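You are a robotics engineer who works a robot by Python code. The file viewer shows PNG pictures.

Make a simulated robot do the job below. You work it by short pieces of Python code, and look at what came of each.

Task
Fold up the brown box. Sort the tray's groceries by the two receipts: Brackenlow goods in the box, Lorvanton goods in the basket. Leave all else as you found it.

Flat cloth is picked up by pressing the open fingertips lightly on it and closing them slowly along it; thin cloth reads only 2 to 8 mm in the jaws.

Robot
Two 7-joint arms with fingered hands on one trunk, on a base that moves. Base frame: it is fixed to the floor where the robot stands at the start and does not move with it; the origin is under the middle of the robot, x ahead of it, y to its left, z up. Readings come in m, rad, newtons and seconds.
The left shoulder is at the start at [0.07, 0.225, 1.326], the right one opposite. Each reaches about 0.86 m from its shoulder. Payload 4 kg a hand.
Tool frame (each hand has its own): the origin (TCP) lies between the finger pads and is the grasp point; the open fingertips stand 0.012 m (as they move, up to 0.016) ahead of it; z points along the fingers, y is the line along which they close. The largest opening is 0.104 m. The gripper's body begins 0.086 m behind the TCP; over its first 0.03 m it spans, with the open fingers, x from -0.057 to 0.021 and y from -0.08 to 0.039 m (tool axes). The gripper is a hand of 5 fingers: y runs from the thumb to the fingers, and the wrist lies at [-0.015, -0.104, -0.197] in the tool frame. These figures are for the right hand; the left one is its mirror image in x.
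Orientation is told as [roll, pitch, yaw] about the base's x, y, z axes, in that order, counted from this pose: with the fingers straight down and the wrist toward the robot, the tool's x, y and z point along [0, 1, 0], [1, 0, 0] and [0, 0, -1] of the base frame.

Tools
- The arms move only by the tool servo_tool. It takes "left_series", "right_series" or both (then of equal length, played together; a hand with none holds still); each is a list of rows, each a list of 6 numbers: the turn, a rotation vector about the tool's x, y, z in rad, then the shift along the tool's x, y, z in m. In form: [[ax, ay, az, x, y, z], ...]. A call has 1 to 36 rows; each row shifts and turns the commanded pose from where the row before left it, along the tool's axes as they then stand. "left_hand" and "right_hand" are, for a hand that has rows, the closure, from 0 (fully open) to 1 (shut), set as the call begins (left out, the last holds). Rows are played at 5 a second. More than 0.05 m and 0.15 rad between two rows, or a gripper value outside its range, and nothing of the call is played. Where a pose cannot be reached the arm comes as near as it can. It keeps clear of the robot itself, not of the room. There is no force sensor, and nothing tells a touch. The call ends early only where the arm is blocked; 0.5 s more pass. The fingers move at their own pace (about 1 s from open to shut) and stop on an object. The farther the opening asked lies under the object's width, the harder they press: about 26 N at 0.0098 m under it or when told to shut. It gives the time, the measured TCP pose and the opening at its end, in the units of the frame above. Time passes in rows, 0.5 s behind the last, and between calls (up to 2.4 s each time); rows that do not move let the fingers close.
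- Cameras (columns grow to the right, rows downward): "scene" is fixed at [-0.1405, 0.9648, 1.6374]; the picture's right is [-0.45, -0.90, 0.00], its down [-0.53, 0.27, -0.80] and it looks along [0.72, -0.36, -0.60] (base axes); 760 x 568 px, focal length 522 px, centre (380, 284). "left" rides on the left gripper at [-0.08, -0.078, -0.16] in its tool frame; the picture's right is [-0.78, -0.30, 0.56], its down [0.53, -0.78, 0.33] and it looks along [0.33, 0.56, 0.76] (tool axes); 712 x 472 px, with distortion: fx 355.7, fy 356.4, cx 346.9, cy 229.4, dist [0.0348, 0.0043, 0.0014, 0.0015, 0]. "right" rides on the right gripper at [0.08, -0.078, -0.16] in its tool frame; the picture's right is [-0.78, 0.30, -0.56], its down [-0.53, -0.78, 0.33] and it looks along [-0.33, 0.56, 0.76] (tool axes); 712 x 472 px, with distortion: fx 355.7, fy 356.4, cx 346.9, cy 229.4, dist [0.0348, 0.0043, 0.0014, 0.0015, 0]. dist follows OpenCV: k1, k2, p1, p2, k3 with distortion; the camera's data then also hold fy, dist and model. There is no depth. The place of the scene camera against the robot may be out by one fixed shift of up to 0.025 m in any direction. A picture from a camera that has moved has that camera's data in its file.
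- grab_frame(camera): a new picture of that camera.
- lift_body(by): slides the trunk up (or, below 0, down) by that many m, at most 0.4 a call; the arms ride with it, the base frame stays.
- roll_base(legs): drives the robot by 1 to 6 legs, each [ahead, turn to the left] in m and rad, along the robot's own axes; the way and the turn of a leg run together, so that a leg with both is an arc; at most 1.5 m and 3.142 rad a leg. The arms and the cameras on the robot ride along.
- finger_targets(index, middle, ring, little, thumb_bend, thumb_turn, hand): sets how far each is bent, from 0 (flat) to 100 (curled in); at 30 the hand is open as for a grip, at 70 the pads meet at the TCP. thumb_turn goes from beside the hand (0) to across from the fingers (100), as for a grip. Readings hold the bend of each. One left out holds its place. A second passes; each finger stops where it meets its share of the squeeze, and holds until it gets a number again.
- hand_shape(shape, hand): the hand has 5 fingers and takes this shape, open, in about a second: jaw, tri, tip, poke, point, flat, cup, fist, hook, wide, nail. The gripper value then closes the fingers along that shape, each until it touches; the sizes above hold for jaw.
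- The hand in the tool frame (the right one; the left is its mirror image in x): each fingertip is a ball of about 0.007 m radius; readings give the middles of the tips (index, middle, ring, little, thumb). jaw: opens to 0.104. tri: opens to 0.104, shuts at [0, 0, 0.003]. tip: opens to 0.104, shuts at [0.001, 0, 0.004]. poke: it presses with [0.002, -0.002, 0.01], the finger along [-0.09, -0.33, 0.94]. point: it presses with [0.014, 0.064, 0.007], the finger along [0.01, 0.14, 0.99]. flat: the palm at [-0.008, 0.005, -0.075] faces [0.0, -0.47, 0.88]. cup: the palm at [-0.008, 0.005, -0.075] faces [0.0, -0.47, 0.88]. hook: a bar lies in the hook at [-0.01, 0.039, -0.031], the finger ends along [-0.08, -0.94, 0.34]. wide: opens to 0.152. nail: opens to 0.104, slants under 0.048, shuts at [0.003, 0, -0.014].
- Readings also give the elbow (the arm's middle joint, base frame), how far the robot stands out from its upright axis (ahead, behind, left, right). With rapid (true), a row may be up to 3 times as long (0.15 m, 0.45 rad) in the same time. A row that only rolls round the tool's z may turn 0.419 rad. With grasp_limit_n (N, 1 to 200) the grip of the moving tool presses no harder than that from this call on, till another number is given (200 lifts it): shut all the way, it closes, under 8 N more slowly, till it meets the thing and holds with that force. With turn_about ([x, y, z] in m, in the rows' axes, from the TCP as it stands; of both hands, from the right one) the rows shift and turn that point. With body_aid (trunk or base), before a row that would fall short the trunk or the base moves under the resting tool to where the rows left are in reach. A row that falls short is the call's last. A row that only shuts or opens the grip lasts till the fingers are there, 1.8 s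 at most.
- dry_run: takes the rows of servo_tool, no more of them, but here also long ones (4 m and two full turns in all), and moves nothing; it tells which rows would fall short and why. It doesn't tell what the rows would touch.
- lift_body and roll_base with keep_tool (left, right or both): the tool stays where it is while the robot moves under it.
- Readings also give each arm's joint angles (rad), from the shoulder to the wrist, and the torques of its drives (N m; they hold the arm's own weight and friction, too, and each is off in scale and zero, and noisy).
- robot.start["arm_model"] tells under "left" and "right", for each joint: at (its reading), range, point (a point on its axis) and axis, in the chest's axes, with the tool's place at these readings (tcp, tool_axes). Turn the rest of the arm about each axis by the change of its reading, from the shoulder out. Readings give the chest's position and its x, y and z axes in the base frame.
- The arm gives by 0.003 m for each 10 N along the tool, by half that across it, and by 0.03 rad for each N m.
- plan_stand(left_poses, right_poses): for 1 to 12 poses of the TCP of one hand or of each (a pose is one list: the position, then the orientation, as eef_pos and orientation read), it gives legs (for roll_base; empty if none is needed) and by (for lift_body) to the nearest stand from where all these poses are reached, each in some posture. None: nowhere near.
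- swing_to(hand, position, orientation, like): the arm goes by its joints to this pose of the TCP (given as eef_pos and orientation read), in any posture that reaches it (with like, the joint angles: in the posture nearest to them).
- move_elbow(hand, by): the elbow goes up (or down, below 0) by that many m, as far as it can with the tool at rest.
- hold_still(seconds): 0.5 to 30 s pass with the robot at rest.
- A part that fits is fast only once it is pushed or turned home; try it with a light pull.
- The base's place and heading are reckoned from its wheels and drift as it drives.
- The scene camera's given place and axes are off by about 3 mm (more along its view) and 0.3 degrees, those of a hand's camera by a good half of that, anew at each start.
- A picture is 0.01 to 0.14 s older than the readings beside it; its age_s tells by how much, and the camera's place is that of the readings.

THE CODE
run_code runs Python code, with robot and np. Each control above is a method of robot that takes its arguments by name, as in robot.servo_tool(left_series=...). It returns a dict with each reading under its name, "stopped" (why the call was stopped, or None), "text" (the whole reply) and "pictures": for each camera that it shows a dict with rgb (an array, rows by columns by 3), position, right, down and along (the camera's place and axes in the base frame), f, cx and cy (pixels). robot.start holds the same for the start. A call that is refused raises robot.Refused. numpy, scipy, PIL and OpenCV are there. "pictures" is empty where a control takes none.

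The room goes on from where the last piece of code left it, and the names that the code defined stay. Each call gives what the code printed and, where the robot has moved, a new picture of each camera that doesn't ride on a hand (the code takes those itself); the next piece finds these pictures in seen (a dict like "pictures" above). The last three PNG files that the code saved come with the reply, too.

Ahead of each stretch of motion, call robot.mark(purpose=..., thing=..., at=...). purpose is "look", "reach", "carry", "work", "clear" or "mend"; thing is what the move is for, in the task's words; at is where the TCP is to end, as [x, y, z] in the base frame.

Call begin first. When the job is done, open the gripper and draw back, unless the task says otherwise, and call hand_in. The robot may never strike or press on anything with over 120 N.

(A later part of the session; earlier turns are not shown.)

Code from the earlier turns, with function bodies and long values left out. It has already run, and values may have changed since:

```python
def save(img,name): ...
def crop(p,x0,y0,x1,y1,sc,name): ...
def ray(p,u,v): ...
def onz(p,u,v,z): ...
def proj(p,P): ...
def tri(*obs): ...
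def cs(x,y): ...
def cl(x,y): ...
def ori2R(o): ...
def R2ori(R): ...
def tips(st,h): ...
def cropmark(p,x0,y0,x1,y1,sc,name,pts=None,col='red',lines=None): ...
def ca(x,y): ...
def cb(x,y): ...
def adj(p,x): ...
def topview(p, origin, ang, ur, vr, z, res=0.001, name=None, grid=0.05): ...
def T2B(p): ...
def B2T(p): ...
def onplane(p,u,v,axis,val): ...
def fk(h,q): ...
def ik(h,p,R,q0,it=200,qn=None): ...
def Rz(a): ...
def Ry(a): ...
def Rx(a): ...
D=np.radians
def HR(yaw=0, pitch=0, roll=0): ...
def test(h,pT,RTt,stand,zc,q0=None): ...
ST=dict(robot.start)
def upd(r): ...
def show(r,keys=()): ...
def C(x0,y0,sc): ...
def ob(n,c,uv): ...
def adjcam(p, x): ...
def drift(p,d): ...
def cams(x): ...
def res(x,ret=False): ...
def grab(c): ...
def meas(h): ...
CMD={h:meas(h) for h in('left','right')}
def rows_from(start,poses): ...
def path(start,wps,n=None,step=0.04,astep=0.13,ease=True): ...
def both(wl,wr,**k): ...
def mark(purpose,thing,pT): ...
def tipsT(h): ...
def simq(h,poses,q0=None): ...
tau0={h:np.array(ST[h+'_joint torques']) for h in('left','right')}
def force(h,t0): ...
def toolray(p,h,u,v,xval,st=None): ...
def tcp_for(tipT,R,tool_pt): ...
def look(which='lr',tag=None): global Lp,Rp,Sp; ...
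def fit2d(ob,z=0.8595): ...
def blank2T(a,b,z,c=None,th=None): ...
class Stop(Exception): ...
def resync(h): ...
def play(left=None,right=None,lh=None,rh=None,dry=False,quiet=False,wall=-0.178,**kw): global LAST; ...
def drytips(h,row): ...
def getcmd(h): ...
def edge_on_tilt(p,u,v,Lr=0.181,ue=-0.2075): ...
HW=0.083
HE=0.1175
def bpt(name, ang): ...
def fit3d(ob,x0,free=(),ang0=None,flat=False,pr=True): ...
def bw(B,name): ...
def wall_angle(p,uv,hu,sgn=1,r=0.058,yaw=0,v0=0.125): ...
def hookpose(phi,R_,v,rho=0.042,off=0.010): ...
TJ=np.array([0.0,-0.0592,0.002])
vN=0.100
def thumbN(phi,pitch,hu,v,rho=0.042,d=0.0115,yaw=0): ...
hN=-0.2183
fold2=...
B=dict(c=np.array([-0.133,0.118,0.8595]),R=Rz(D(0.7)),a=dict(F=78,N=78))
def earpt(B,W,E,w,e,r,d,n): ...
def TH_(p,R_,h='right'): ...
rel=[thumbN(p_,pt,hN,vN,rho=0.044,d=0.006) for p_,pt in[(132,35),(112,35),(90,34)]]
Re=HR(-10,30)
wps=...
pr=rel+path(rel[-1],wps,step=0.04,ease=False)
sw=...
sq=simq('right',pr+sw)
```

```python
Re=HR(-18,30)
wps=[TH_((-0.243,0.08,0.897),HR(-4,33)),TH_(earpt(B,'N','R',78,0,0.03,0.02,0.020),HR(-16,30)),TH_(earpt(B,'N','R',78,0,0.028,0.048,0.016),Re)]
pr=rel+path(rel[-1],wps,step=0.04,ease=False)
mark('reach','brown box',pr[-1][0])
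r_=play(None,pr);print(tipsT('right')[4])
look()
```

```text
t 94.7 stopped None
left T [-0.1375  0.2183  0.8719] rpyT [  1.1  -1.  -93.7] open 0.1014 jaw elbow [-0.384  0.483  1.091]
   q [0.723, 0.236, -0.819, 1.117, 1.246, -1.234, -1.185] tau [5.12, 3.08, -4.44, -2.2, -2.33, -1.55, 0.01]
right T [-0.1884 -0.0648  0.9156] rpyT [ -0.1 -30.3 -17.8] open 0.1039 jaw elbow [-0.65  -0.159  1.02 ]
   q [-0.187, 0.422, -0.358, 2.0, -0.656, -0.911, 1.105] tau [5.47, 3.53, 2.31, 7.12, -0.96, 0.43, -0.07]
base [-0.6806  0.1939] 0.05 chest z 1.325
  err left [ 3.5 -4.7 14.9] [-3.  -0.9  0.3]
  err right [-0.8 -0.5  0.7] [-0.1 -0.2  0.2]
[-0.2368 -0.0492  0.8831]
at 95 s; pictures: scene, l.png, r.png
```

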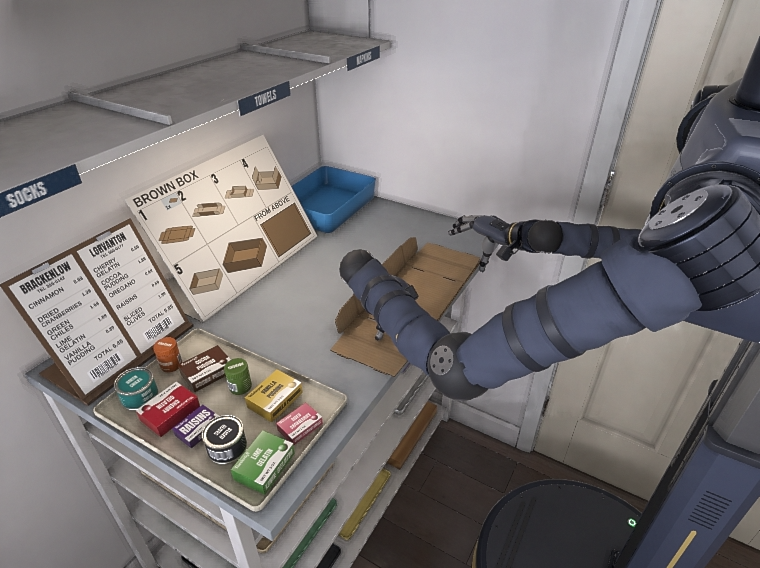

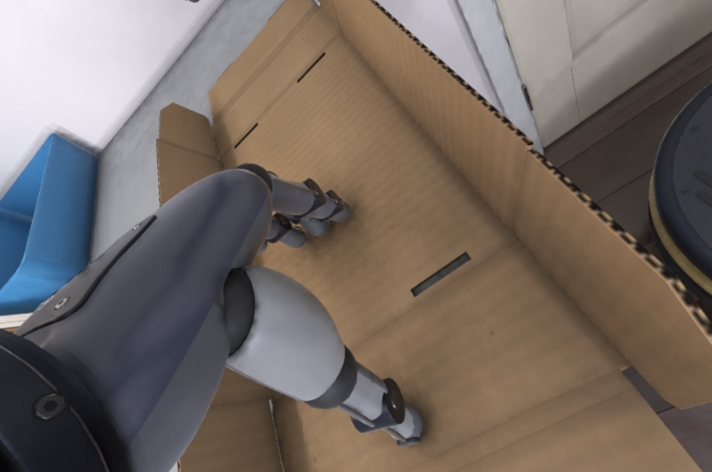

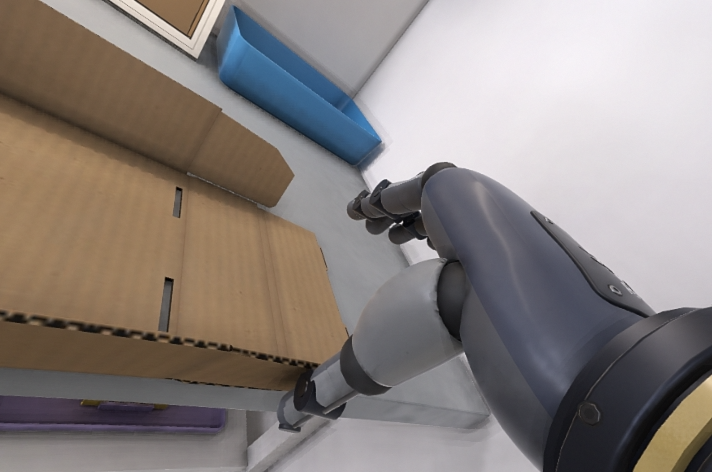

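```python
Bf=fit3d([('rootNL',Lp,(516,234)),('wNL',Lp,(533,147)),('sNL',Lp,(440,274)),('rootNR',Lp,(342,31)),('sNR',Lp,(311,67)),('sFR',Lp,(246,135)),('wFR',Lp,(156,139)),('sFR',Rp,(178,202)),('wFR',Rp,(221,109)),('rootFR',Rp,(187,173)),('tFR',Rp,(294,174)),('eFR',Rp,(315,233))],[-0.135,0.118,0.8595,0,0,0],free=('F','N'),ang0=dict(F=78,N=78),flat=True)
B=dict(c=np.r_[Bf['c'][:2],0.8595],R=Rz(D(Bf['x'][5])),a=Bf['a'])
sw=[TH_(earpt(B,'N','R',w,e,0.028,0.048,0.007),HR(-18,pt)) for w,e,pt in[(80,10,30),(84,32,30),(87,55,29),(87,78,28),(84,100,27),(80,120,26),(76,135,25),(73,143,25)]]
mark('work','brown box',sw[-1][0]);tau0['right']=np.array(ST['right_joint torques'])
r_=play(None,sw);print(tipsT('right')[4],force('right',tau0['right']))
look()
```

```text
c [-0.1321  0.1179  0.8599] rpy [-0.5  0.1  1. ] {'F': 78.2, 'N': 69.3} res px [1.  0.5 1.1 0.5 1.9 1.9 0.7 0.2 2.2 0.1 2.2 1.1]
t 96.8 stopped None
left T [-0.1374  0.2184  0.8722] rpyT [  1.   -1.1 -93.7] open 0.1021 jaw elbow [-0.383  0.483  1.092]
   q [0.723, 0.236, -0.817, 1.115, 1.248, -1.232, -1.189] tau [4.77, 3.32, -3.99, -1.73, -2.26, -1.52, 0.0]
right T [-0.139   0.0155  0.9228] rpyT [ -0.1 -25.2 -18. ] open 0.0976 jaw elbow [-0.579 -0.097  1.002]
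   q [0.052, 0.225, -0.48, 1.869, -0.611, -1.091, 0.96] tau [8.23, -0.01, 1.33, 7.13, -0.8, 0.69, 0.02]
base [-0.6805  0.1939] 0.05 chest z 1.3269
  err left [ 3.6 -4.6 15.2] [-3.2 -0.8  0.2]
  err right [-0.4 -1.7 -0.4] [-0.1 -0.1 -0.1]
[-0.1881  0.0331  0.8955] [ 1.7  2.  -0.1]
at 97 s; pictures: scene, l.png, r.png
```

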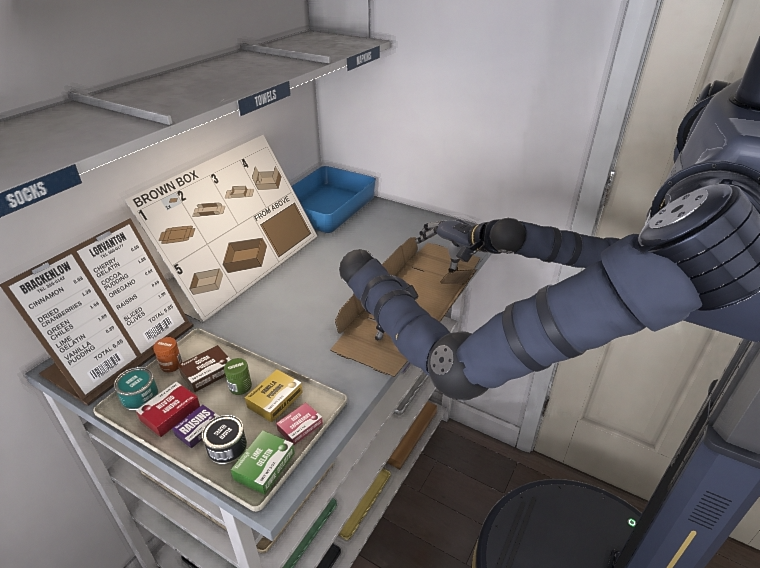

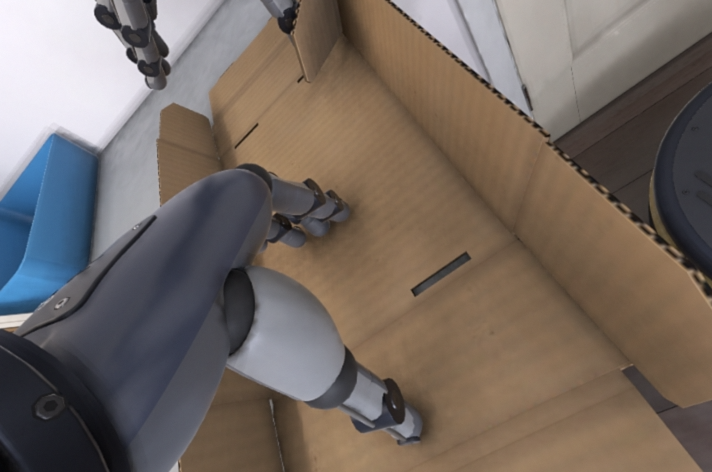

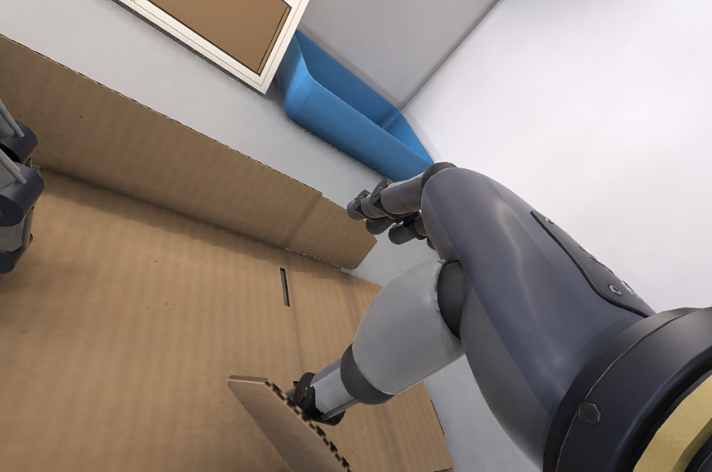

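```python
crop(Lp,250,0,380,110,8,'a.png');crop(Rp,200,340,400,472,5,'b.png')
base_ob=[('rootNL',Lp,(516,234)),('sNL',Lp,(440,274)),('rootNR',Lp,(343,31)),('sFR',Lp,(246,135)),('sFR',Rp,(284,287))]
Bf=fit3d(base_ob+[('wNL',Lp,(551,138)),('tNR',Lp,(291,34)),('tNR',Rp,(265,378)),('bNR',Lp,(308,80)),('bNR',Rp,(230,376))],[-0.132,0.118,0.8595,0,0,1],free=('N','NR'),ang0=dict(F=78,N=65,NR=130),flat=True)
```

```text
c [-0.1326  0.1191  0.8613] rpy [-0.2  0.1  0.8] {'F': 78.0, 'N': 63.8, 'NR': 140.3} res px [1.9 1.8 1.2 1.5 2.1 1.5 2.3 2.5 2.7 1.7]
at 97 s; pictures: a.png, b.png
```

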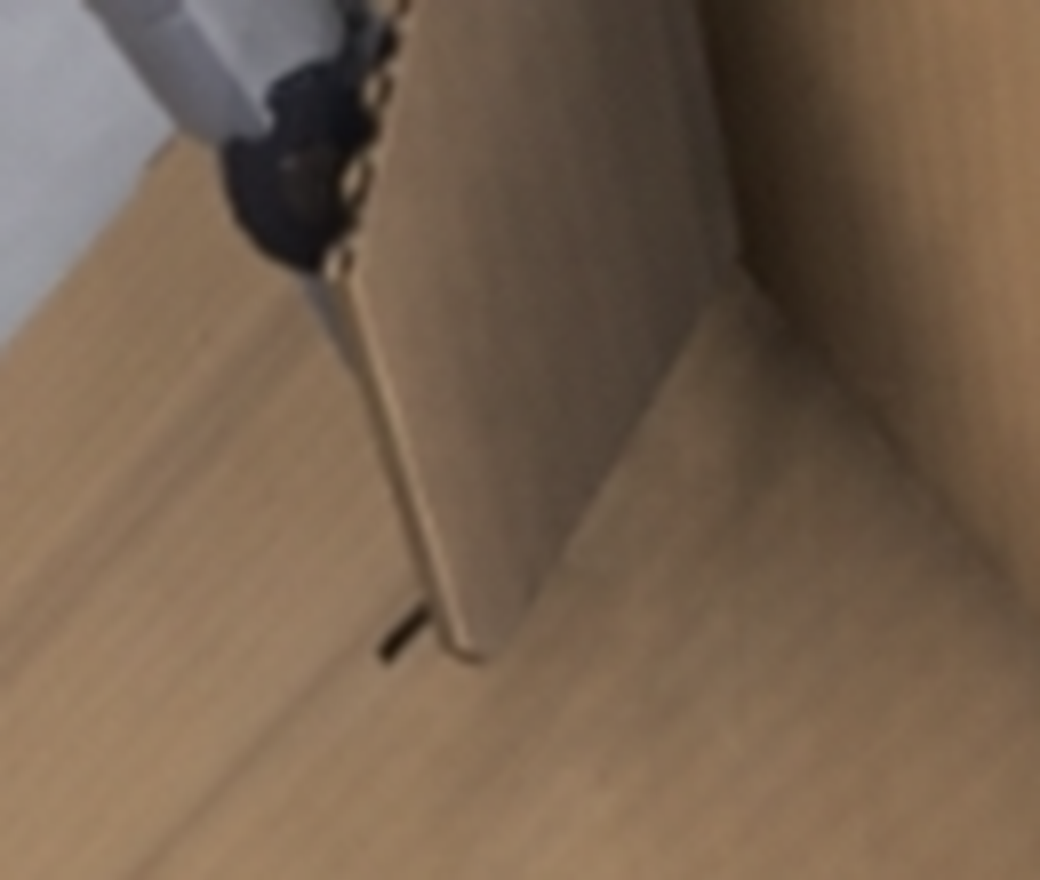

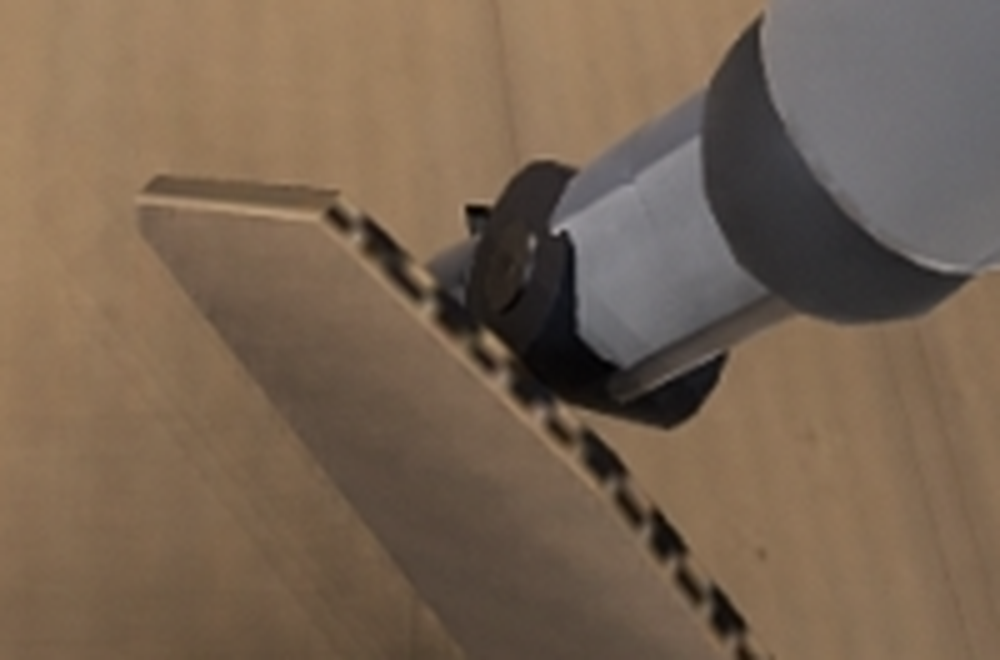

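```python
rel=[TH_(earpt(B,'N','R',w,e,0.028,0.048,0.007),HR(-18,pt)) for w,e,pt in[(76,128,25),(78,105,24),(76,80,23)]]
Rf=HR(-14,6)
wps=[TH_((-0.155,-0.036,0.905),HR(-17,20)),TH_((-0.06,-0.046,0.935),HR(-15,10)),TH_(earpt(B,'F','R',78,0,0.055,0.048,0.017),Rf),TH_(earpt(B,'F','R',78,0,0.028,0.048,0.017),Rf)]
pr=rel+path(rel[-1],wps,step=0.035,ease=False)
sw=[TH_(earpt(B,'F','R',w,e,0.028,0.048,0.008),Rf) for w,e in[(80,8),(86,30),(90,53),(90,76),(87,98),(83,118),(78,133),(74,141)]]
sq=simq('right',pr+sw);print(np.array([o[2][1] for o in sq]).round(3))
mark('reach','brown box',pr[-1][0])
r_=play(None,pr);print(tipsT('right')[4])
look()
```

```text
[-0.099 -0.11  -0.126 -0.14  -0.139 -0.133 -0.122 -0.105 -0.1   -0.109 -0.117 -0.118 -0.114 -0.104 -0.093 -0.084 -0.078]
t 99.2 stopped None
left T [-0.1373  0.2183  0.8723] rpyT [  1.1  -1.3 -93.7] open 0.0953 jaw elbow [-0.383  0.483  1.092]
   q [0.723, 0.236, -0.817, 1.115, 1.25, -1.232, -1.19] tau [4.88, 3.63, -4.55, -2.02, -2.46, -1.57, 0.03]
right T [ 0.0326 -0.0608  0.892 ] rpyT [  0.2  -6.3 -13.9] open 0.0976 jaw elbow [-0.394 -0.1    1.081]
   q [0.674, 0.23, -0.4, 1.012, 0.049, -0.927, 0.56] tau [16.69, 2.4, 2.64, 7.42, -0.53, 0.85, 0.03]
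base [-0.6806  0.1939] 0.05 chest z 1.3272
  err left [ 3.7 -4.7 15.3] [-3.3 -0.9  0.2]
  err right [-0.7 -1.   0.5] [ 0.1 -0.3  0.1]
[-0.0244 -0.0473  0.8847]
at 99 s; pictures: scene, l.png, r.png
```

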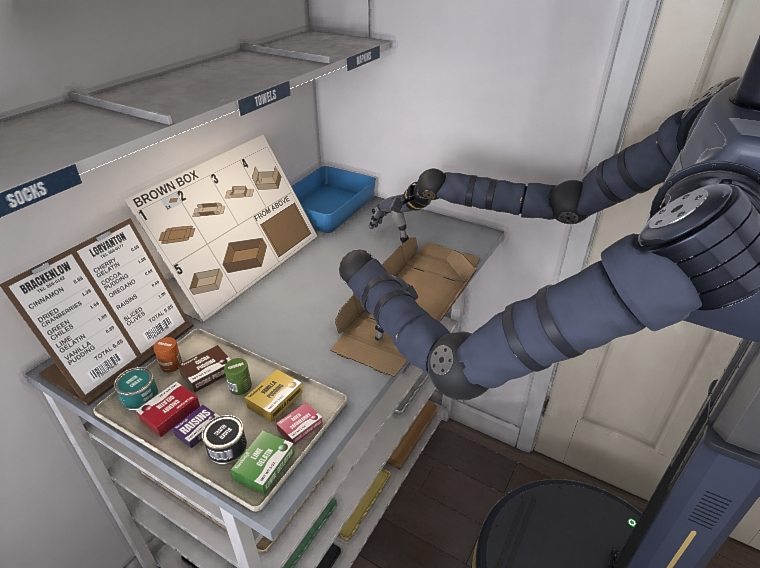

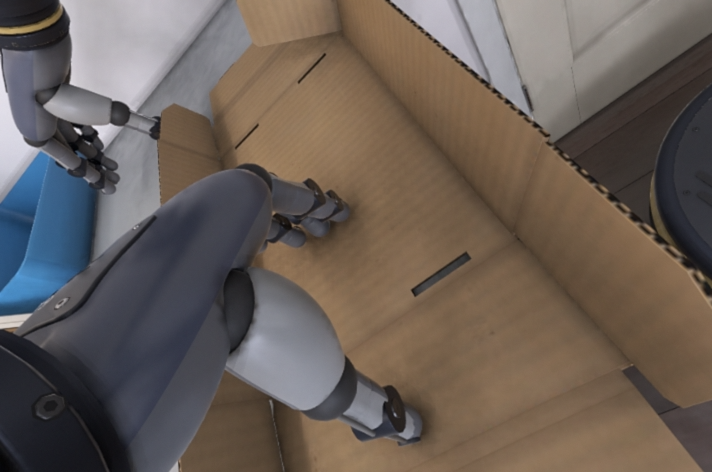

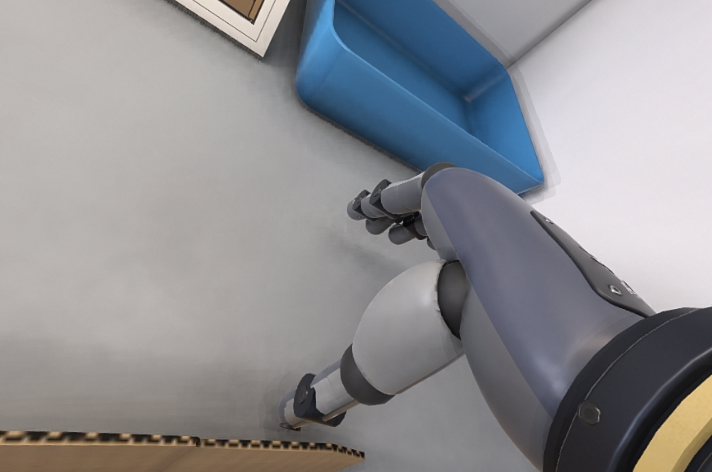

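```python
Bf=fit3d([('rootNL',Lp,(516,234)),('sNL',Lp,(440,274)),('rootNR',Lp,(343,31)),('sFR',Lp,(246,135)),('sNR',Lp,(312,68)),('wNL',Lp,(551,138)),('bNR',Lp,(254,43)),('wFR',Lp,(159,139))],[-0.132,0.118,0.8595,0,0,1],free=('N','NR','F'),ang0=dict(F=78,N=65,NR=85),flat=True)
mark('work','brown box',sw[-1][0]);tau0['right']=np.array(ST['right_joint torques'])
r_=play(None,sw);print(tipsT('right')[4],force('right',tau0['right']))
look()
```

```text
c [-0.1333  0.1165  0.8595] rpy [-0.3 -0.   0.6] {'F': 77.8, 'N': 62.4, 'NR': 74.6} res px [0.4 0.3 1.2 1.9 0.6 0.3 0.9 1.2]
t 101.3 stopped None
left T [-0.1374  0.2185  0.8722] rpyT [  1.1  -0.9 -93.8] open 0.0924 jaw elbow [-0.383  0.483  1.092]
   q [0.724, 0.234, -0.819, 1.114, 1.246, -1.234, -1.187] tau [5.02, 2.47, -4.44, -2.3, -2.21, -1.51, -0.02]
right T [-0.0191  0.0191  0.9042] rpyT [  0.1  -6.3 -13.9] open 0.096 jaw elbow [-0.423 -0.091  1.061]
   q [0.56, 0.216, -0.536, 1.318, -0.049, -1.141, 0.761] tau [15.73, 0.67, 3.2, 7.16, -0.53, 0.73, -0.03]
base [-0.6806  0.1939] 0.05 chest z 1.3272
  err left [ 3.6 -4.5 15.2] [-2.9 -0.9  0.2]
  err right [-1.1 -0.4 -0.4] [-0.  -0.3  0.1]
[-0.0736  0.0341  0.8963] [-0.5  0.2 -0.5]
at 101 s; pictures: scene, l.png, r.png
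```

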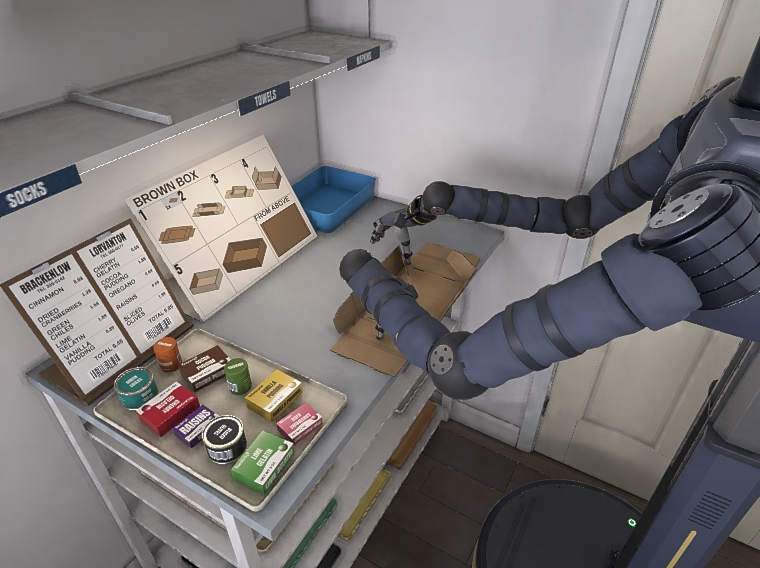

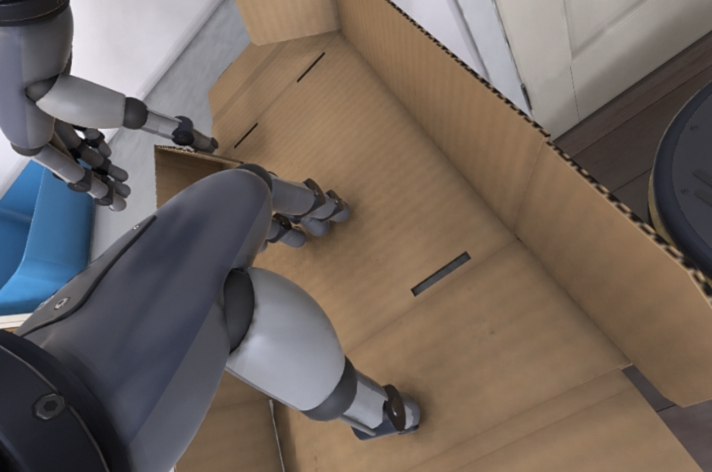

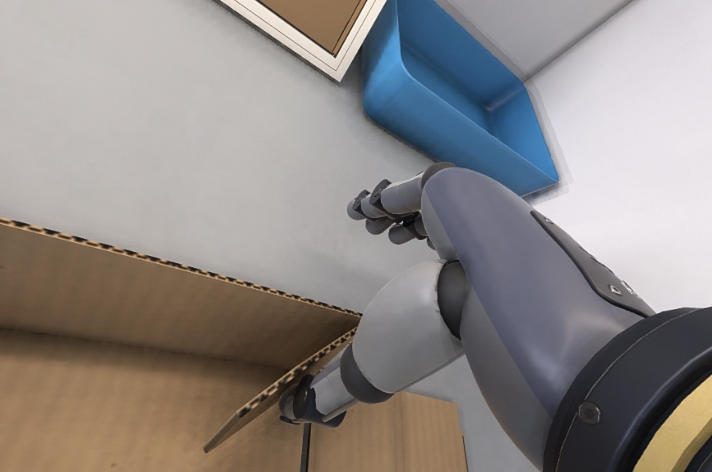

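```python
def simroll(pts,mu,ks=(0.32,0.3,0.3),yl=60,rb=0.009,lim=(92,135,135),pr=True):
    q=np.zeros(3);qp=np.zeros(3);Ls=[0.06,0.008,0.056];ft=0;ks=np.array(ks);kc=3000;out=[]
    for a,b in zip(pts[:-1],pts[1:]):
        n=int(np.linalg.norm(np.subtract(b,a))/2e-5)+1;db=np.subtract(b,a)/n;P_=np.array(a,float)
        for i in range(n):
            P_+=db
            th=np.cumsum(q);T_=np.stack([np.cos(th),np.sin(th)],1);J=np.vstack([[0,0],np.cumsum(T_*np.array(Ls)[:,None],0)])
            best=None
            for k in range(3):
                sg=min(max((P_-J[k])@T_[k],0),Ls[k]);c=J[k]+sg*T_[k];d=np.linalg.norm(P_-c)
                if best is None or d<best[0]:best=(d,k,sg,c)
            d,k,sg,c=best;fn=max(0,(rb-d)*kc);nn=(c-P_)/d;tt=np.array([nn[1],-nn[0]])
            Jc=np.array([[-(c-J[j])[1],(c-J[j])[0]] if j<=k else [0,0] for j in range(3)])
            ft+=kc*(db@tt);ft=np.clip(ft,-mu*fn,mu*fn);F=fn*nn+ft*tt
            qp=np.clip(qp,q-D(yl),q+D(yl));tau=Jc@F-ks*(q-qp)
            H=np.diag(ks*6)+kc*Jc@Jc.T*(fn>0);over=q-D(np.array(lim));tau-=np.maximum(over,0)*30;H+=np.diag(30.*(over>0))
            dq=0.5*np.linalg.solve(H,tau);q=q+dq;ft-=kc*((Jc.T@dq)@tt)
        out.append((b,np.degrees(q).round(),k,round(sg,3),F.round(1)))
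        if pr: print(np.round(b,3),np.degrees(q).round(),'psi',np.degrees(q.sum()).round(),'panel',k,'s',round(sg,3),'F',F.round(1))
    return out
arc=[(0.05*np.cos(D(a))+0.008*np.sin(D(a)),0.05*np.sin(D(a))-0.008*np.cos(D(a))) for a in(-5,30,60,92)]
over=[(0.004,0.070),(-0.002,0.086),(-0.016,0.091),(-0.031,0.087),(-0.041,0.076),(-0.044,0.064)]
for mu in(0.3,1.1): print('mu',mu);simroll(arc+over,mu)
```

```text
mu 0.3
[0.047 0.018] [30.  0.  0.] psi 30.0 panel 0 s 0.05 F [-0.8  3.5]
[0.032 0.039] [59.  0.  0.] psi 59.0 panel 0 s 0.05 F [-4.6  5.2]
[0.006 0.05 ] [91.  0.  0.] psi 91.0 panel 0 s 0.05 F [-6.8  2. ]
[0.004 0.07 ] [92.  8.  1.] psi 100.0 panel 2 s 0.001 F [-4.9  0.6]
[-0.002  0.086] [89. 17. 12.] psi 118.0 panel 2 s 0.017 F [-3.8 -0.7]
[-0.016  0.091] [92. 23. 17.] psi 132.0 panel 2 s 0.025 F [-3.5 -1.7]
[-0.031  0.087] [92. 34. 27.] psi 153.0 panel 2 s 0.031 F [-3.4 -3.5]
[-0.041  0.076] [92. 45. 37.] psi 174.0 panel 2 s 0.034 F [-2.3 -5.6]
[-0.044  0.064] [92. 55. 45.] psi 192.0 panel 2 s 0.035 F [-0.7 -7.2]
mu 1.1
[0.047 0.018] [30.  0.  0.] psi 30.0 panel 0 s 0.05 F [1.6 4.9]
[0.032 0.039] [59.  0.  0.] psi 59.0 panel 0 s 0.05 F [-1.9  9.7]
[0.006 0.05 ] [91.  0.  0.] psi 91.0 panel 0 s 0.05 F [-6.9  7.4]
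[0.004 0.07 ] [92.  7.  1.] psi 100.0 panel 2 s 0.001 F [-5.1  4. ]
[-0.002  0.086] [90. 15.  9.] psi 115.0 panel 2 s 0.016 F [-4.1  1.8]
[-0.016  0.091] [92. 23. 16.] psi 131.0 panel 2 s 0.025 F [-5.2  0.6]
[-0.031  0.087] [92. 35. 25.] psi 153.0 panel 2 s 0.03 F [-6.4 -1.7]
[-0.041  0.076] [93. 47. 34.] psi 174.0 panel 2 s 0.033 F [-6.7 -4.8]
[-0.044  0.064] [93. 57. 42.] psi 191.0 panel 2 s 0.034 F [-5.9 -8. ]
at 101 s; pictures: none, as the robot has not moved
```

```python
Rp0=HR(0,90)
def PR(h,yaw,gam,roll):
    s_=1 if h=='right' else -1
    return Rz(D(s_*yaw))@Ry(D(gam))@Rx(D(s_*roll))@Rp0
def endpose(h,c1v,u,s_,z,yaw,gam,roll,tip=TJ):
    sg=-1 if h=='right' else 1;R_=PR(h,yaw,gam,roll)
    return tcp_for((u,c1v+sg*s_,0.8595+z),R_,tip),R_
c1v=-0.002
KEY=[(-0.222,0.05,-0.020,-3,8,0),(-0.222,0.05,-0.004,-3,8,0),(-0.222,0.047,0.018,0,8,5),(-0.215,0.032,0.039,8,10,25),(-0.203,0.006,0.05,16,12,45),
 (-0.196,0.004,0.070,18,18,60),(-0.191,-0.002,0.086,18,24,72),(-0.188,-0.016,0.091,16,30,82),(-0.186,-0.031,0.087,14,36,90),(-0.185,-0.041,0.076,12,42,90),(-0.185,-0.043,0.062,10,48,90),(-0.185,-0.03,0.04,8,56,90),(-0.185,-0.018,0.032,6,60,90)]
ps=[endpose('right',c1v,*k) for k in KEY]
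ent=path(CMD['right'],[TH_((-0.12,-0.03,0.93),HR(-12,15)),TH_((-0.25,-0.05,0.89),HR(-6,55)),(ps[0][0]+[-0.035,0,0],ps[0][1]),ps[0]])
full=ent+path(ps[0],ps[1:],step=0.015)
sq=simq('right',full);print(len(ent),len(full))
for o in sq[::3]+[sq[-1]]: print(o[0].round(2),round(o[1],4),o[2].round(3),o[3].round(3))
print(robot.dry_run(right_series=rows_from(CMD['right'],full[:36]))['text'][:300])
```

```text
14 35
[ 0.52  0.27 -0.52  1.42 -0.04 -1.15  0.75] 0.0 [-0.44  -0.11   1.058] [-0.159  0.017  1.099]
[ 0.19  0.48 -0.45  1.84 -0.21 -1.    0.87] 0.0001 [-0.54  -0.174  1.04 ] [-0.269 -0.029  1.087]
[-0.31  0.4  -0.27  1.99 -0.97 -0.55  1.3 ] 0.0 [-0.687 -0.153  1.03 ] [-0.398 -0.04   1.013]
[-0.41  0.45 -0.37  1.76 -2.11 -0.77  2.4 ] 0.0 [-0.716 -0.165  1.044] [-0.458 -0.049  0.916]
[-0.22  0.41 -0.54  1.31 -2.39 -1.25  2.73] 0.0 [-0.663 -0.153  1.025] [-0.448 -0.056  0.822]
[-0.2   0.43 -0.52  1.39 -2.36 -1.17  2.72] 0.0 [-0.657 -0.159  1.027] [-0.426 -0.057  0.846]
[-0.23  0.48 -0.5   1.54 -2.2  -1.06  2.9 ] 0.0 [-0.665 -0.174  1.035] [-0.422 -0.058  0.881]
[-0.06  0.65 -0.8   1.62 -1.74 -1.14  2.98] 0.0017 [-0.616 -0.218  1.056] [-0.408 -0.045  0.904]
[-0.05  0.7  -0.76  1.82 -1.28 -1.04  2.89] 0.0 [-0.613 -0.232  1.066] [-0.395 -0.035  0.964]
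[-0.03  0.61 -0.67  1.99 -0.8  -1.17  2.58] 0.0 [-0.607 -0.208  1.049] [-0.378  0.     1.027]
[ 0.07  0.41 -0.66  1.97 -0.58 -1.49  2.35] 0.0 [-0.577 -0.151  1.022] [-0.346  0.053  1.059]
[ 0.14  0.35 -0.61  1.85 -0.45 -1.65  2.2 ] 0.0 [-0.553 -0.133  1.019] [-0.307  0.053  1.056]
[ 0.15  0.35 -0.6   1.84 -0.43 -1.67  2.18] 0.0 [-0.551 -0.133  1.02 ] [-0.302  0.049  1.057]
every row is in reach
right fingertips at the last pose, as now bent (base frame): [[0.778, 0.256, 0.894], [0.767, 0.246, 0.884], [0.754, 0.236, 0.879], [0.736, 0.223, 0.888], [0.701, 0.341, 0.892]]
at 103 s; pictures: scene
```

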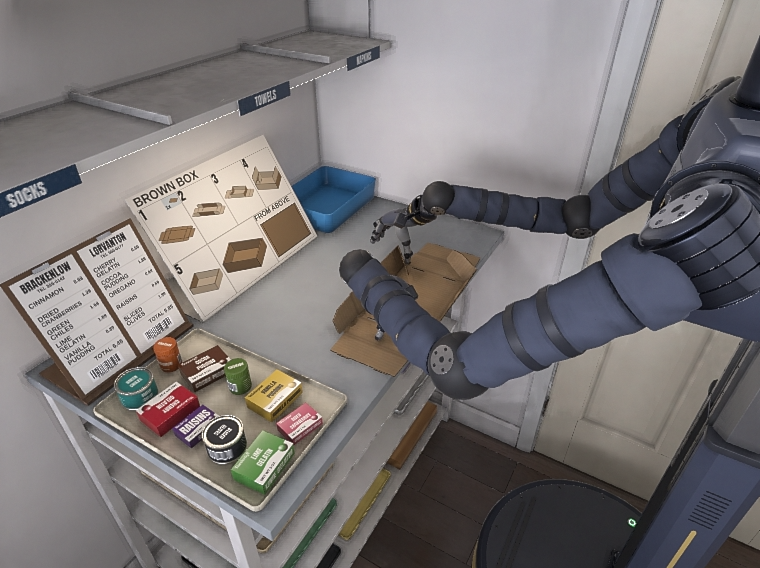

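```python
KEY=[(-0.222,0.05,-0.020,-5,8,0),(-0.222,0.05,-0.004,-5,8,0),(-0.222,0.047,0.018,-4,12,0),(-0.215,0.032,0.039,3,24,5),(-0.203,0.006,0.05,11,34,20),
 (-0.196,0.004,0.070,12,38,40),(-0.191,-0.002,0.086,12,40,60),(-0.188,-0.016,0.091,12,42,75),(-0.186,-0.031,0.087,11,44,88),(-0.185,-0.041,0.076,10,46,90),(-0.185,-0.043,0.062,9,50,90),(-0.185,-0.03,0.04,8,56,90),(-0.185,-0.018,0.032,6,60,90)]
ps=[endpose('right',c1v,*k) for k in KEY]
rel=[TH_(earpt(B,'F','R',w,e,0.028,0.048,0.008),Rf) for w,e in[(80,126),(82,102),(80,78)]]
ent=rel+path(rel[-1],[TH_((-0.115,-0.035,0.91),HR(-14,12)),TH_((-0.17,-0.045,0.925),HR(-16,28)),TH_((-0.255,-0.05,0.89),HR(-12,58)),(ps[0][0]+[-0.035,0,0],ps[0][1])],ease=False)
full=ent+[ps[0]]+path(ps[0],ps[1:],step=0.015)
sq=simq('right',full);print(len(ent),len(full))
for o in sq[::3]+[sq[-1]]: print(o[0].round(2),round(o[1],4),o[2].round(3),o[3].round(3))
```

```text
14 37
[ 0.53  0.24 -0.53  1.37 -0.04 -1.15  0.76] 0.0 [-0.436 -0.101  1.058] [-0.153  0.024  1.088]
[ 0.39  0.4  -0.47  1.6  -0.03 -1.12  0.76] 0.0001 [-0.481 -0.151  1.05 ] [-0.199 -0.029  1.095]
[-0.02  0.48 -0.42  1.97 -0.56 -0.95  1.08] 0.0001 [-0.601 -0.174  1.03 ] [-0.332 -0.022  1.063]
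[-0.4   0.4  -0.35  1.94 -1.57 -0.68  1.83] 0.0 [-0.714 -0.151  1.037] [-0.438 -0.023  0.974]
[-0.3   0.48 -0.56  1.54 -2.18 -1.13  2.51] 0.0 [-0.686 -0.173  1.039] [-0.466 -0.042  0.864]
[-0.15  0.44 -0.61  1.31 -2.29 -1.25  2.65] 0.0 [-0.642 -0.159  1.025] [-0.426 -0.049  0.831]
[-0.25  0.54 -0.52  1.66 -2.1  -0.91  2.5 ] 0.0001 [-0.668 -0.19   1.043] [-0.424 -0.053  0.908]
[-0.27  0.44 -0.34  1.86 -1.6  -0.47  2.18] 0.0 [-0.675 -0.163  1.031] [-0.393 -0.043  0.977]
[-0.25  0.33 -0.27  1.97 -0.99 -0.58  1.8 ] 0.0 [-0.672 -0.131  1.018] [-0.38  -0.027  1.018]
[-0.21  0.2  -0.24  2.03 -0.79 -0.84  1.76] 0.0 [-0.662 -0.09   1.006] [-0.368 -0.002  1.049]
[-0.17 -0.01 -0.21  2.03 -0.77 -1.09  1.8 ] 0.0 [-0.649 -0.021  0.999] [-0.352  0.035  1.071]
[-0.11 -0.13 -0.2   1.92 -0.84 -1.23  1.82] 0.0 [-0.628  0.018  1.001] [-0.327  0.064  1.063]
[-0.04 -0.14 -0.14  1.84 -0.8  -1.34  1.73] 0.0 [-0.606  0.017  1.   ] [-0.302  0.049  1.057]
[-0.04 -0.14 -0.14  1.84 -0.8  -1.34  1.73] 0.0 [-0.606  0.017  1.   ] [-0.302  0.049  1.057]
at 103 s; pictures: none, as the robot has not moved
```

```python
KEY[0]=(-0.222,0.05,-0.020,-9,8,0);KEY[1]=(-0.222,0.05,-0.004,-9,8,0);KEY[2]=(-0.222,0.047,0.018,-8,13,0);KEY[3]=(-0.215,0.032,0.039,0,25,5)
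ps=[endpose('right',c1v,*k) for k in KEY]
ent=rel+path(rel[-1],[TH_((-0.115,-0.035,0.91),HR(-15,12)),TH_((-0.17,-0.045,0.928),HR(-18,28)),TH_((-0.262,-0.05,0.89),HR(-15,58)),(ps[0][0]+[-0.042,0,0],ps[0][1])],ease=False,n=14)
Rhold=HR(-89.5,-1.5);c=CMD['left']
pl=[c]*3+[(c[0]+[0.001,-0.002,0.012],c[1]),(c[0]+[0,-0.006,0.025],HR(-93,-1.5))]
pl+=[(np.array(p_),Rhold) for p_ in[(-0.17,0.195,0.882),(-0.20,0.177,0.881),(-0.213,0.175,0.881),(-0.225,0.175,0.881),(-0.233,0.175,0.881),(-0.235,0.175,0.881),(-0.215,0.175,0.882),(-0.18,0.175,0.883),(-0.162,0.175,0.881),(-0.160,0.175,0.873),(-0.160,0.175,0.866),(-0.160,0.175,0.861)]]
print(len(pl),len(ent),np.array([o[2][1] for o in simq('right',ent+path(ent[-1],ps,step=0.015))]).min())
mark('reach','brown box',ent[-1][0])
r_=play(pl,ent);print(tipsT('right')[4])
look()
```

```text
17 17 -0.19152593874132023
t 107.6 stopped None
left T [-0.1578  0.1732  0.8739] rpyT [  0.6  -0.9 -89.5] open 0.1009 jaw elbow [-0.393  0.467  1.082]
   q [0.684, 0.185, -0.855, 1.203, 1.14, -1.175, -0.991] tau [7.94, 0.65, -0.51, 0.34, -1.39, 0.02, 0.02]
right T [-0.2586 -0.0518  0.8982] rpyT [ -0.6 -82.3  -8.4] open 0.0982 jaw elbow [-0.664 -0.159  1.024]
   q [-0.22, 0.442, -0.653, 1.342, -2.239, -1.361, 2.564] tau [2.2, 4.56, 2.21, 5.87, -0.5, -0.78, -0.06]
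base [-0.6806  0.1939] 0.05 chest z 1.3265
  err left [ 2.2 -1.8 12.9] [-2.4 -0.6  0. ]
  err right [-0.8  1.2 -0.2] [-0.1 -0.3  0.1]
[-0.2647 -0.0508  0.839 ]
at 108 s; pictures: scene, l.png, r.png
```

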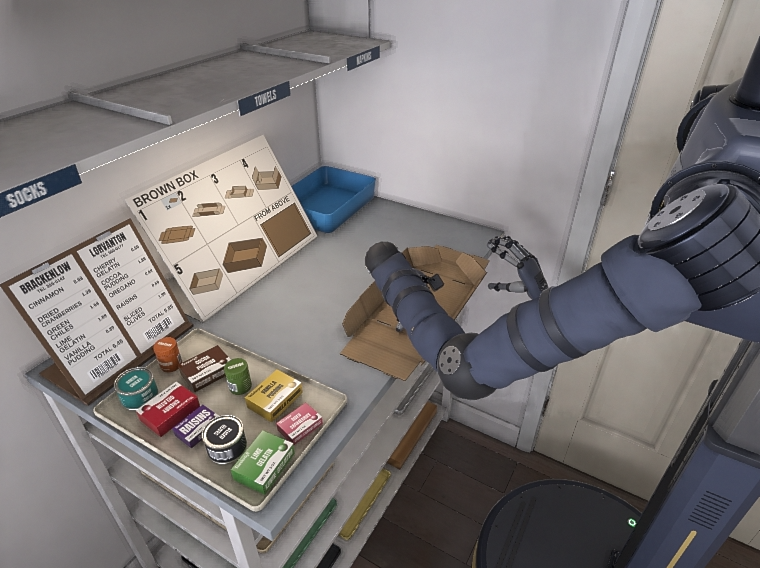

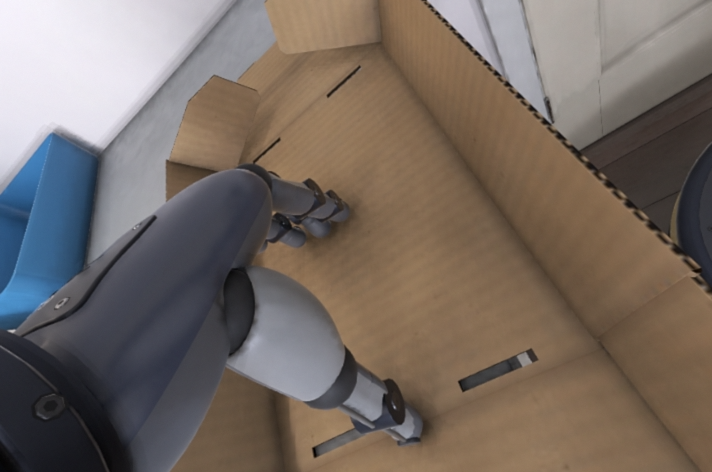

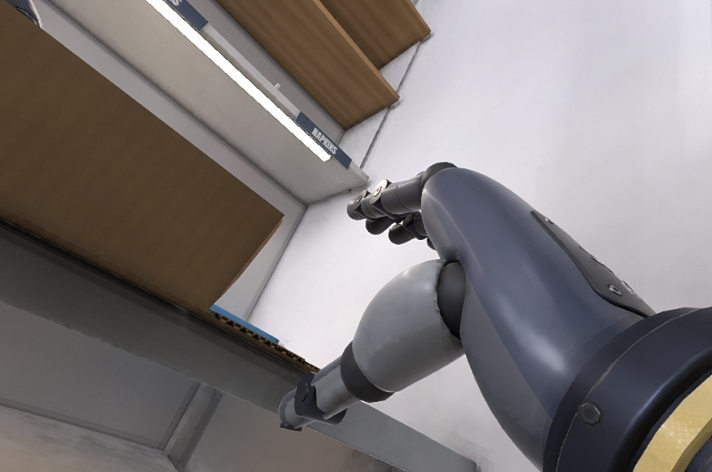

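```python
Bf=fit3d([('rootNL',Lp,(598,339)),('sNL',Lp,(498,370)),('rootNR',Lp,(381,42)),('sFR',Lp,(267,150)),('sNR',Lp,(344,81)),('wNL',Lp,(697,272)),('bNR',Lp,(281,52)),('wFR',Lp,(165,161)),('tFR',Lp,(214,75)),('bFR',Lp,(256,90)),('wNR',Rp,(283,215))],[-0.158,0.118,0.8595,0,0,1],free=('N','NR','F','FR'),ang0=dict(F=78,N=65,NR=75,FR=75),flat=True)
B=dict(c=np.r_[Bf['c'][:2],0.8595],R=Rz(D(Bf['x'][5])),a=Bf['a'])
for k in('rootNR','rootFR','oNR','eNR','tNR','bNR','cNR','tFR','bFR','cFR'): print(k,bw(B,k))
```

```text
c [-0.1567  0.1173  0.8613] rpy [-0.3  0.3  0.6] {'F': 68.7, 'N': 64.0, 'NR': 73.1, 'FR': 76.2} res px [3.4 2.2 1.5 1.3 1.4 1.7 1.6 0.9 1.1 1.4 4. ]
rootNR [-0.2393 -0.0011  0.8595]
rootFR [-0.0714  0.0008  0.8595]
oNR [-0.2377 -0.0631  0.8595]
eNR [-0.2295 -0.126   0.8595]
tNR [-0.1881 -0.0231  0.9262]
bNR [-0.1745 -0.0229  0.8983]
cNR [-0.2163 -0.0161  0.9292]
tFR [-0.1285 -0.0183  0.9222]
bFR [-0.1397 -0.0184  0.8934]
cFR [-0.1005 -0.012   0.9274]
at 108 s; pictures: none, as the robot has not moved
```

```python
pr=path(CMD['right'],[ps[0]],step=0.018,ease=False)+[ps[1]]+path(ps[1],ps[2:5],step=0.014,astep=0.1,ease=False)
print(len(pr));tau0['right']=np.array(ST['right_joint torques'])
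mark('work','brown box',pr[-1][0])
r_=play(None,pr,wall=-0.197);print(tipsT('right')[4],force('right',tau0['right']))
look();crop(Sp,380,200,540,330,6,'a.png')
```

```text
11
t 110.5 stopped None
left T [-0.1549  0.1702  0.8718] rpyT [  0.7  -0.8 -89.1] open 0.095 jaw elbow [-0.392  0.466  1.081]
   q [0.684, 0.182, -0.855, 1.197, 1.134, -1.168, -0.986] tau [7.6, 2.92, -2.31, -0.22, -1.36, -2.66, 0.01]
right T [-0.1709 -0.0243  0.9573] rpyT [ 26.8 -51.3 -21.8] open 0.098 jaw elbow [-0.659 -0.19   1.04 ]
   q [-0.229, 0.532, -0.424, 1.881, -1.466, -0.548, 2.152] tau [4.28, 3.94, 2.63, 7.91, -0.58, -0.06, 0.09]
base [-0.6806  0.1939] 0.05 chest z 1.3261
  err left [ 5.1 -4.8 10.8] [-2.3 -0.7  0.4]
  err right [-0.6 -2.   0.6] [-0.1 -0.1  0.2]
[-0.2026 -0.0097  0.9131] [4.8 4.1 1.8]
at 111 s; pictures: scene, l.png, r.png, a.png
```

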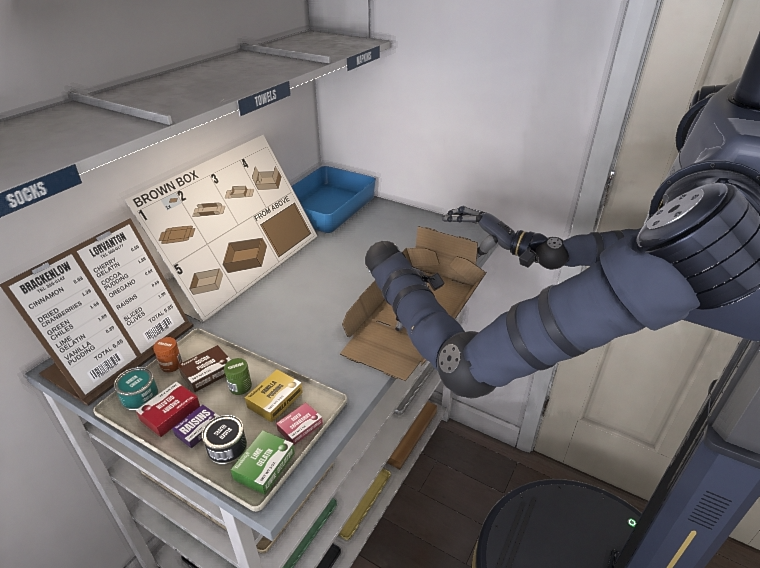

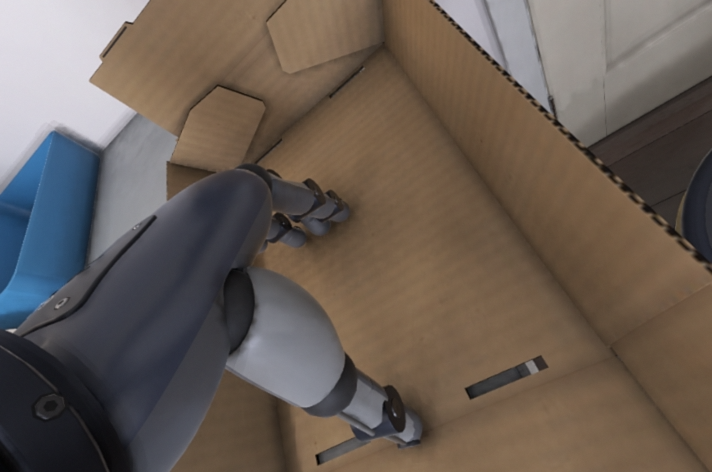

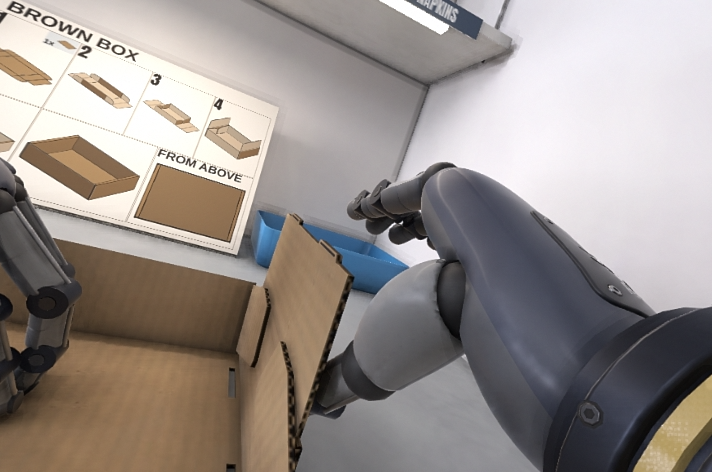

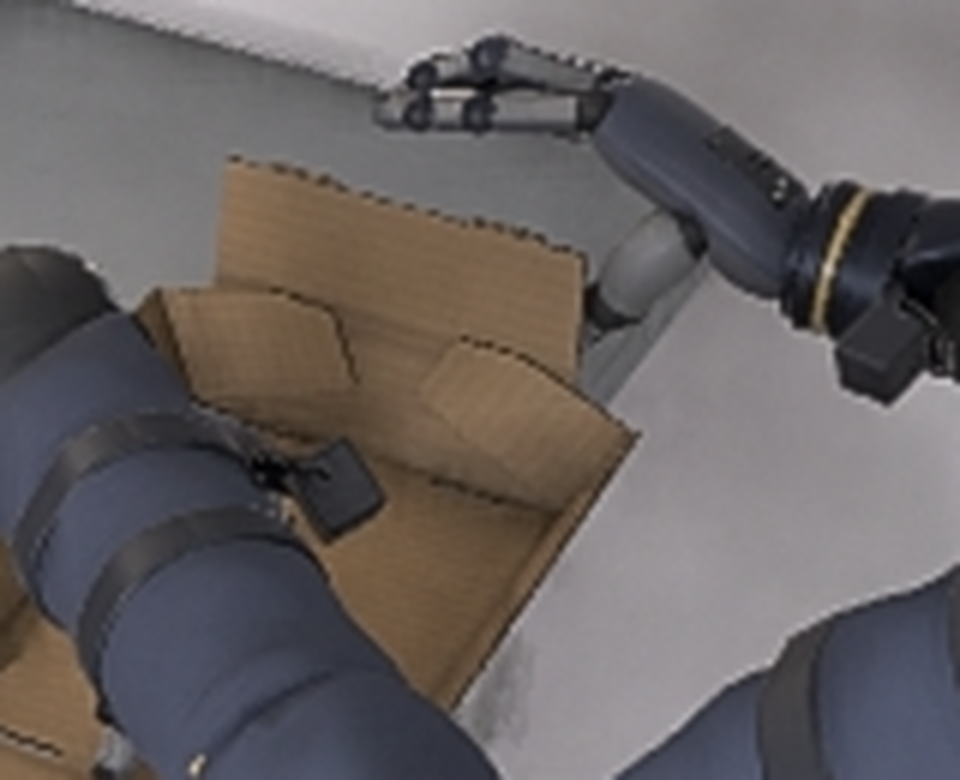

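```python
Bf=fit3d([('rootNL',Lp,(611,346)),('sNL',Lp,(507,378)),('rootNR',Lp,(384,44)),('sFR',Lp,(269,150)),('sNR',Lp,(347,81)),('wFR',Lp,(166,162)),('eFR',Lp,(89,80)),('eFR',Rp,(288,213)),('eNR',Rp,(351,276)),('wFR',Rp,(253,283)),('rootFR',Rp,(237,353)),('sFR',Rp,(232,383)),('tFR',Lp,(217,85)),('tNR',Lp,(266,22)),('tNR',Rp,(281,342))],[-0.158,0.118,0.8595,0,0,1],free=('N','NR','F','FR','R','R2'),ang0=dict(F=70,N=65,NR=85,FR=85,R=85,R2=0),flat=True)
B=dict(c=np.r_[Bf['c'][:2],0.8595],R=Rz(D(Bf['x'][5])),a=Bf['a'])
for k in('rootNR','rootFR','oNR','eNR','tNR','cNR','tFR','cFR'): print(k,bw(B,k))
print(ST['right_fingertips'][4])
```

```text
c [-0.1559  0.1178  0.8597] rpy [-0.8  0.1  1.1] {'F': 68.4, 'N': 62.1, 'NR': 90.8, 'FR': 87.2, 'R': 100.3, 'R2': -21.8} res px [2.4 2.6 2.7 3.1 2.8 1.3 1.1 0.7 0.5 2.6 0.7 0.8 0.1 1.1 2.5]
rootNR [-0.2375 -0.0013  0.8595]
rootFR [-0.0696  0.002   0.8595]
oNR [-0.2367  0.0074  0.9185]
eNR [-0.229  -0.005   0.9803]
tNR [-0.1859  0.0007  0.9294]
cNR [-0.215  -0.0002  0.9309]
tFR [-0.1285 -0.003   0.9233]
cFR [-0.0998 -0.0012  0.9281]
[0.0014, -0.0563, 0.0012]
at 111 s; pictures: none, as the robot has not moved
```

```python
pr=path(CMD['right'],ps[5:10],step=0.012,astep=0.13,ease=False)
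print(len(pr));mark('work','brown box',pr[-1][0])
r_=play(None,pr,wall=-0.197);print(tipsT('right'),force('right',tau0['right']))
look();crop(Sp,380,200,540,330,6,'a.png')
```

```text
11
t 113.3 stopped None
left T [-0.158   0.1707  0.8714] rpyT [  0.7  -0.8 -89.3] open 0.0945 jaw elbow [-0.392  0.466  1.081]
   q [0.684, 0.182, -0.855, 1.197, 1.138, -1.171, -0.991] tau [8.29, 2.19, -1.47, -0.53, -1.41, -1.97, 0.1]
right T [-0.1765 -0.0206  0.9389] rpyT [ 44.6   0.3 -80. ] open 0.092 jaw elbow [-0.609 -0.083  1.001]
   q [-0.049, 0.187, -0.429, 1.988, -0.696, -1.395, 2.1] tau [5.32, -0.87, -0.5, 4.95, 0.02, 0.54, -0.35]
base [-0.6806  0.1939] 0.05 chest z 1.3253
  err left [ 2.  -4.3 10.4] [-2.3 -0.7  0.2]
  err right [-0.4 -1.1  2. ] [ 0.4 -0.5  0. ]
[[-0.16   -0.076   0.9413]
 [-0.1717 -0.0788  0.9275]
 [-0.1855 -0.0822  0.9192]
 [-0.2103 -0.0847  0.9222]
 [-0.1801  0.0306  0.9414]] [ 6.8  5.  -2.4]
at 113 s; pictures: scene, l.png, r.png, a.png
```

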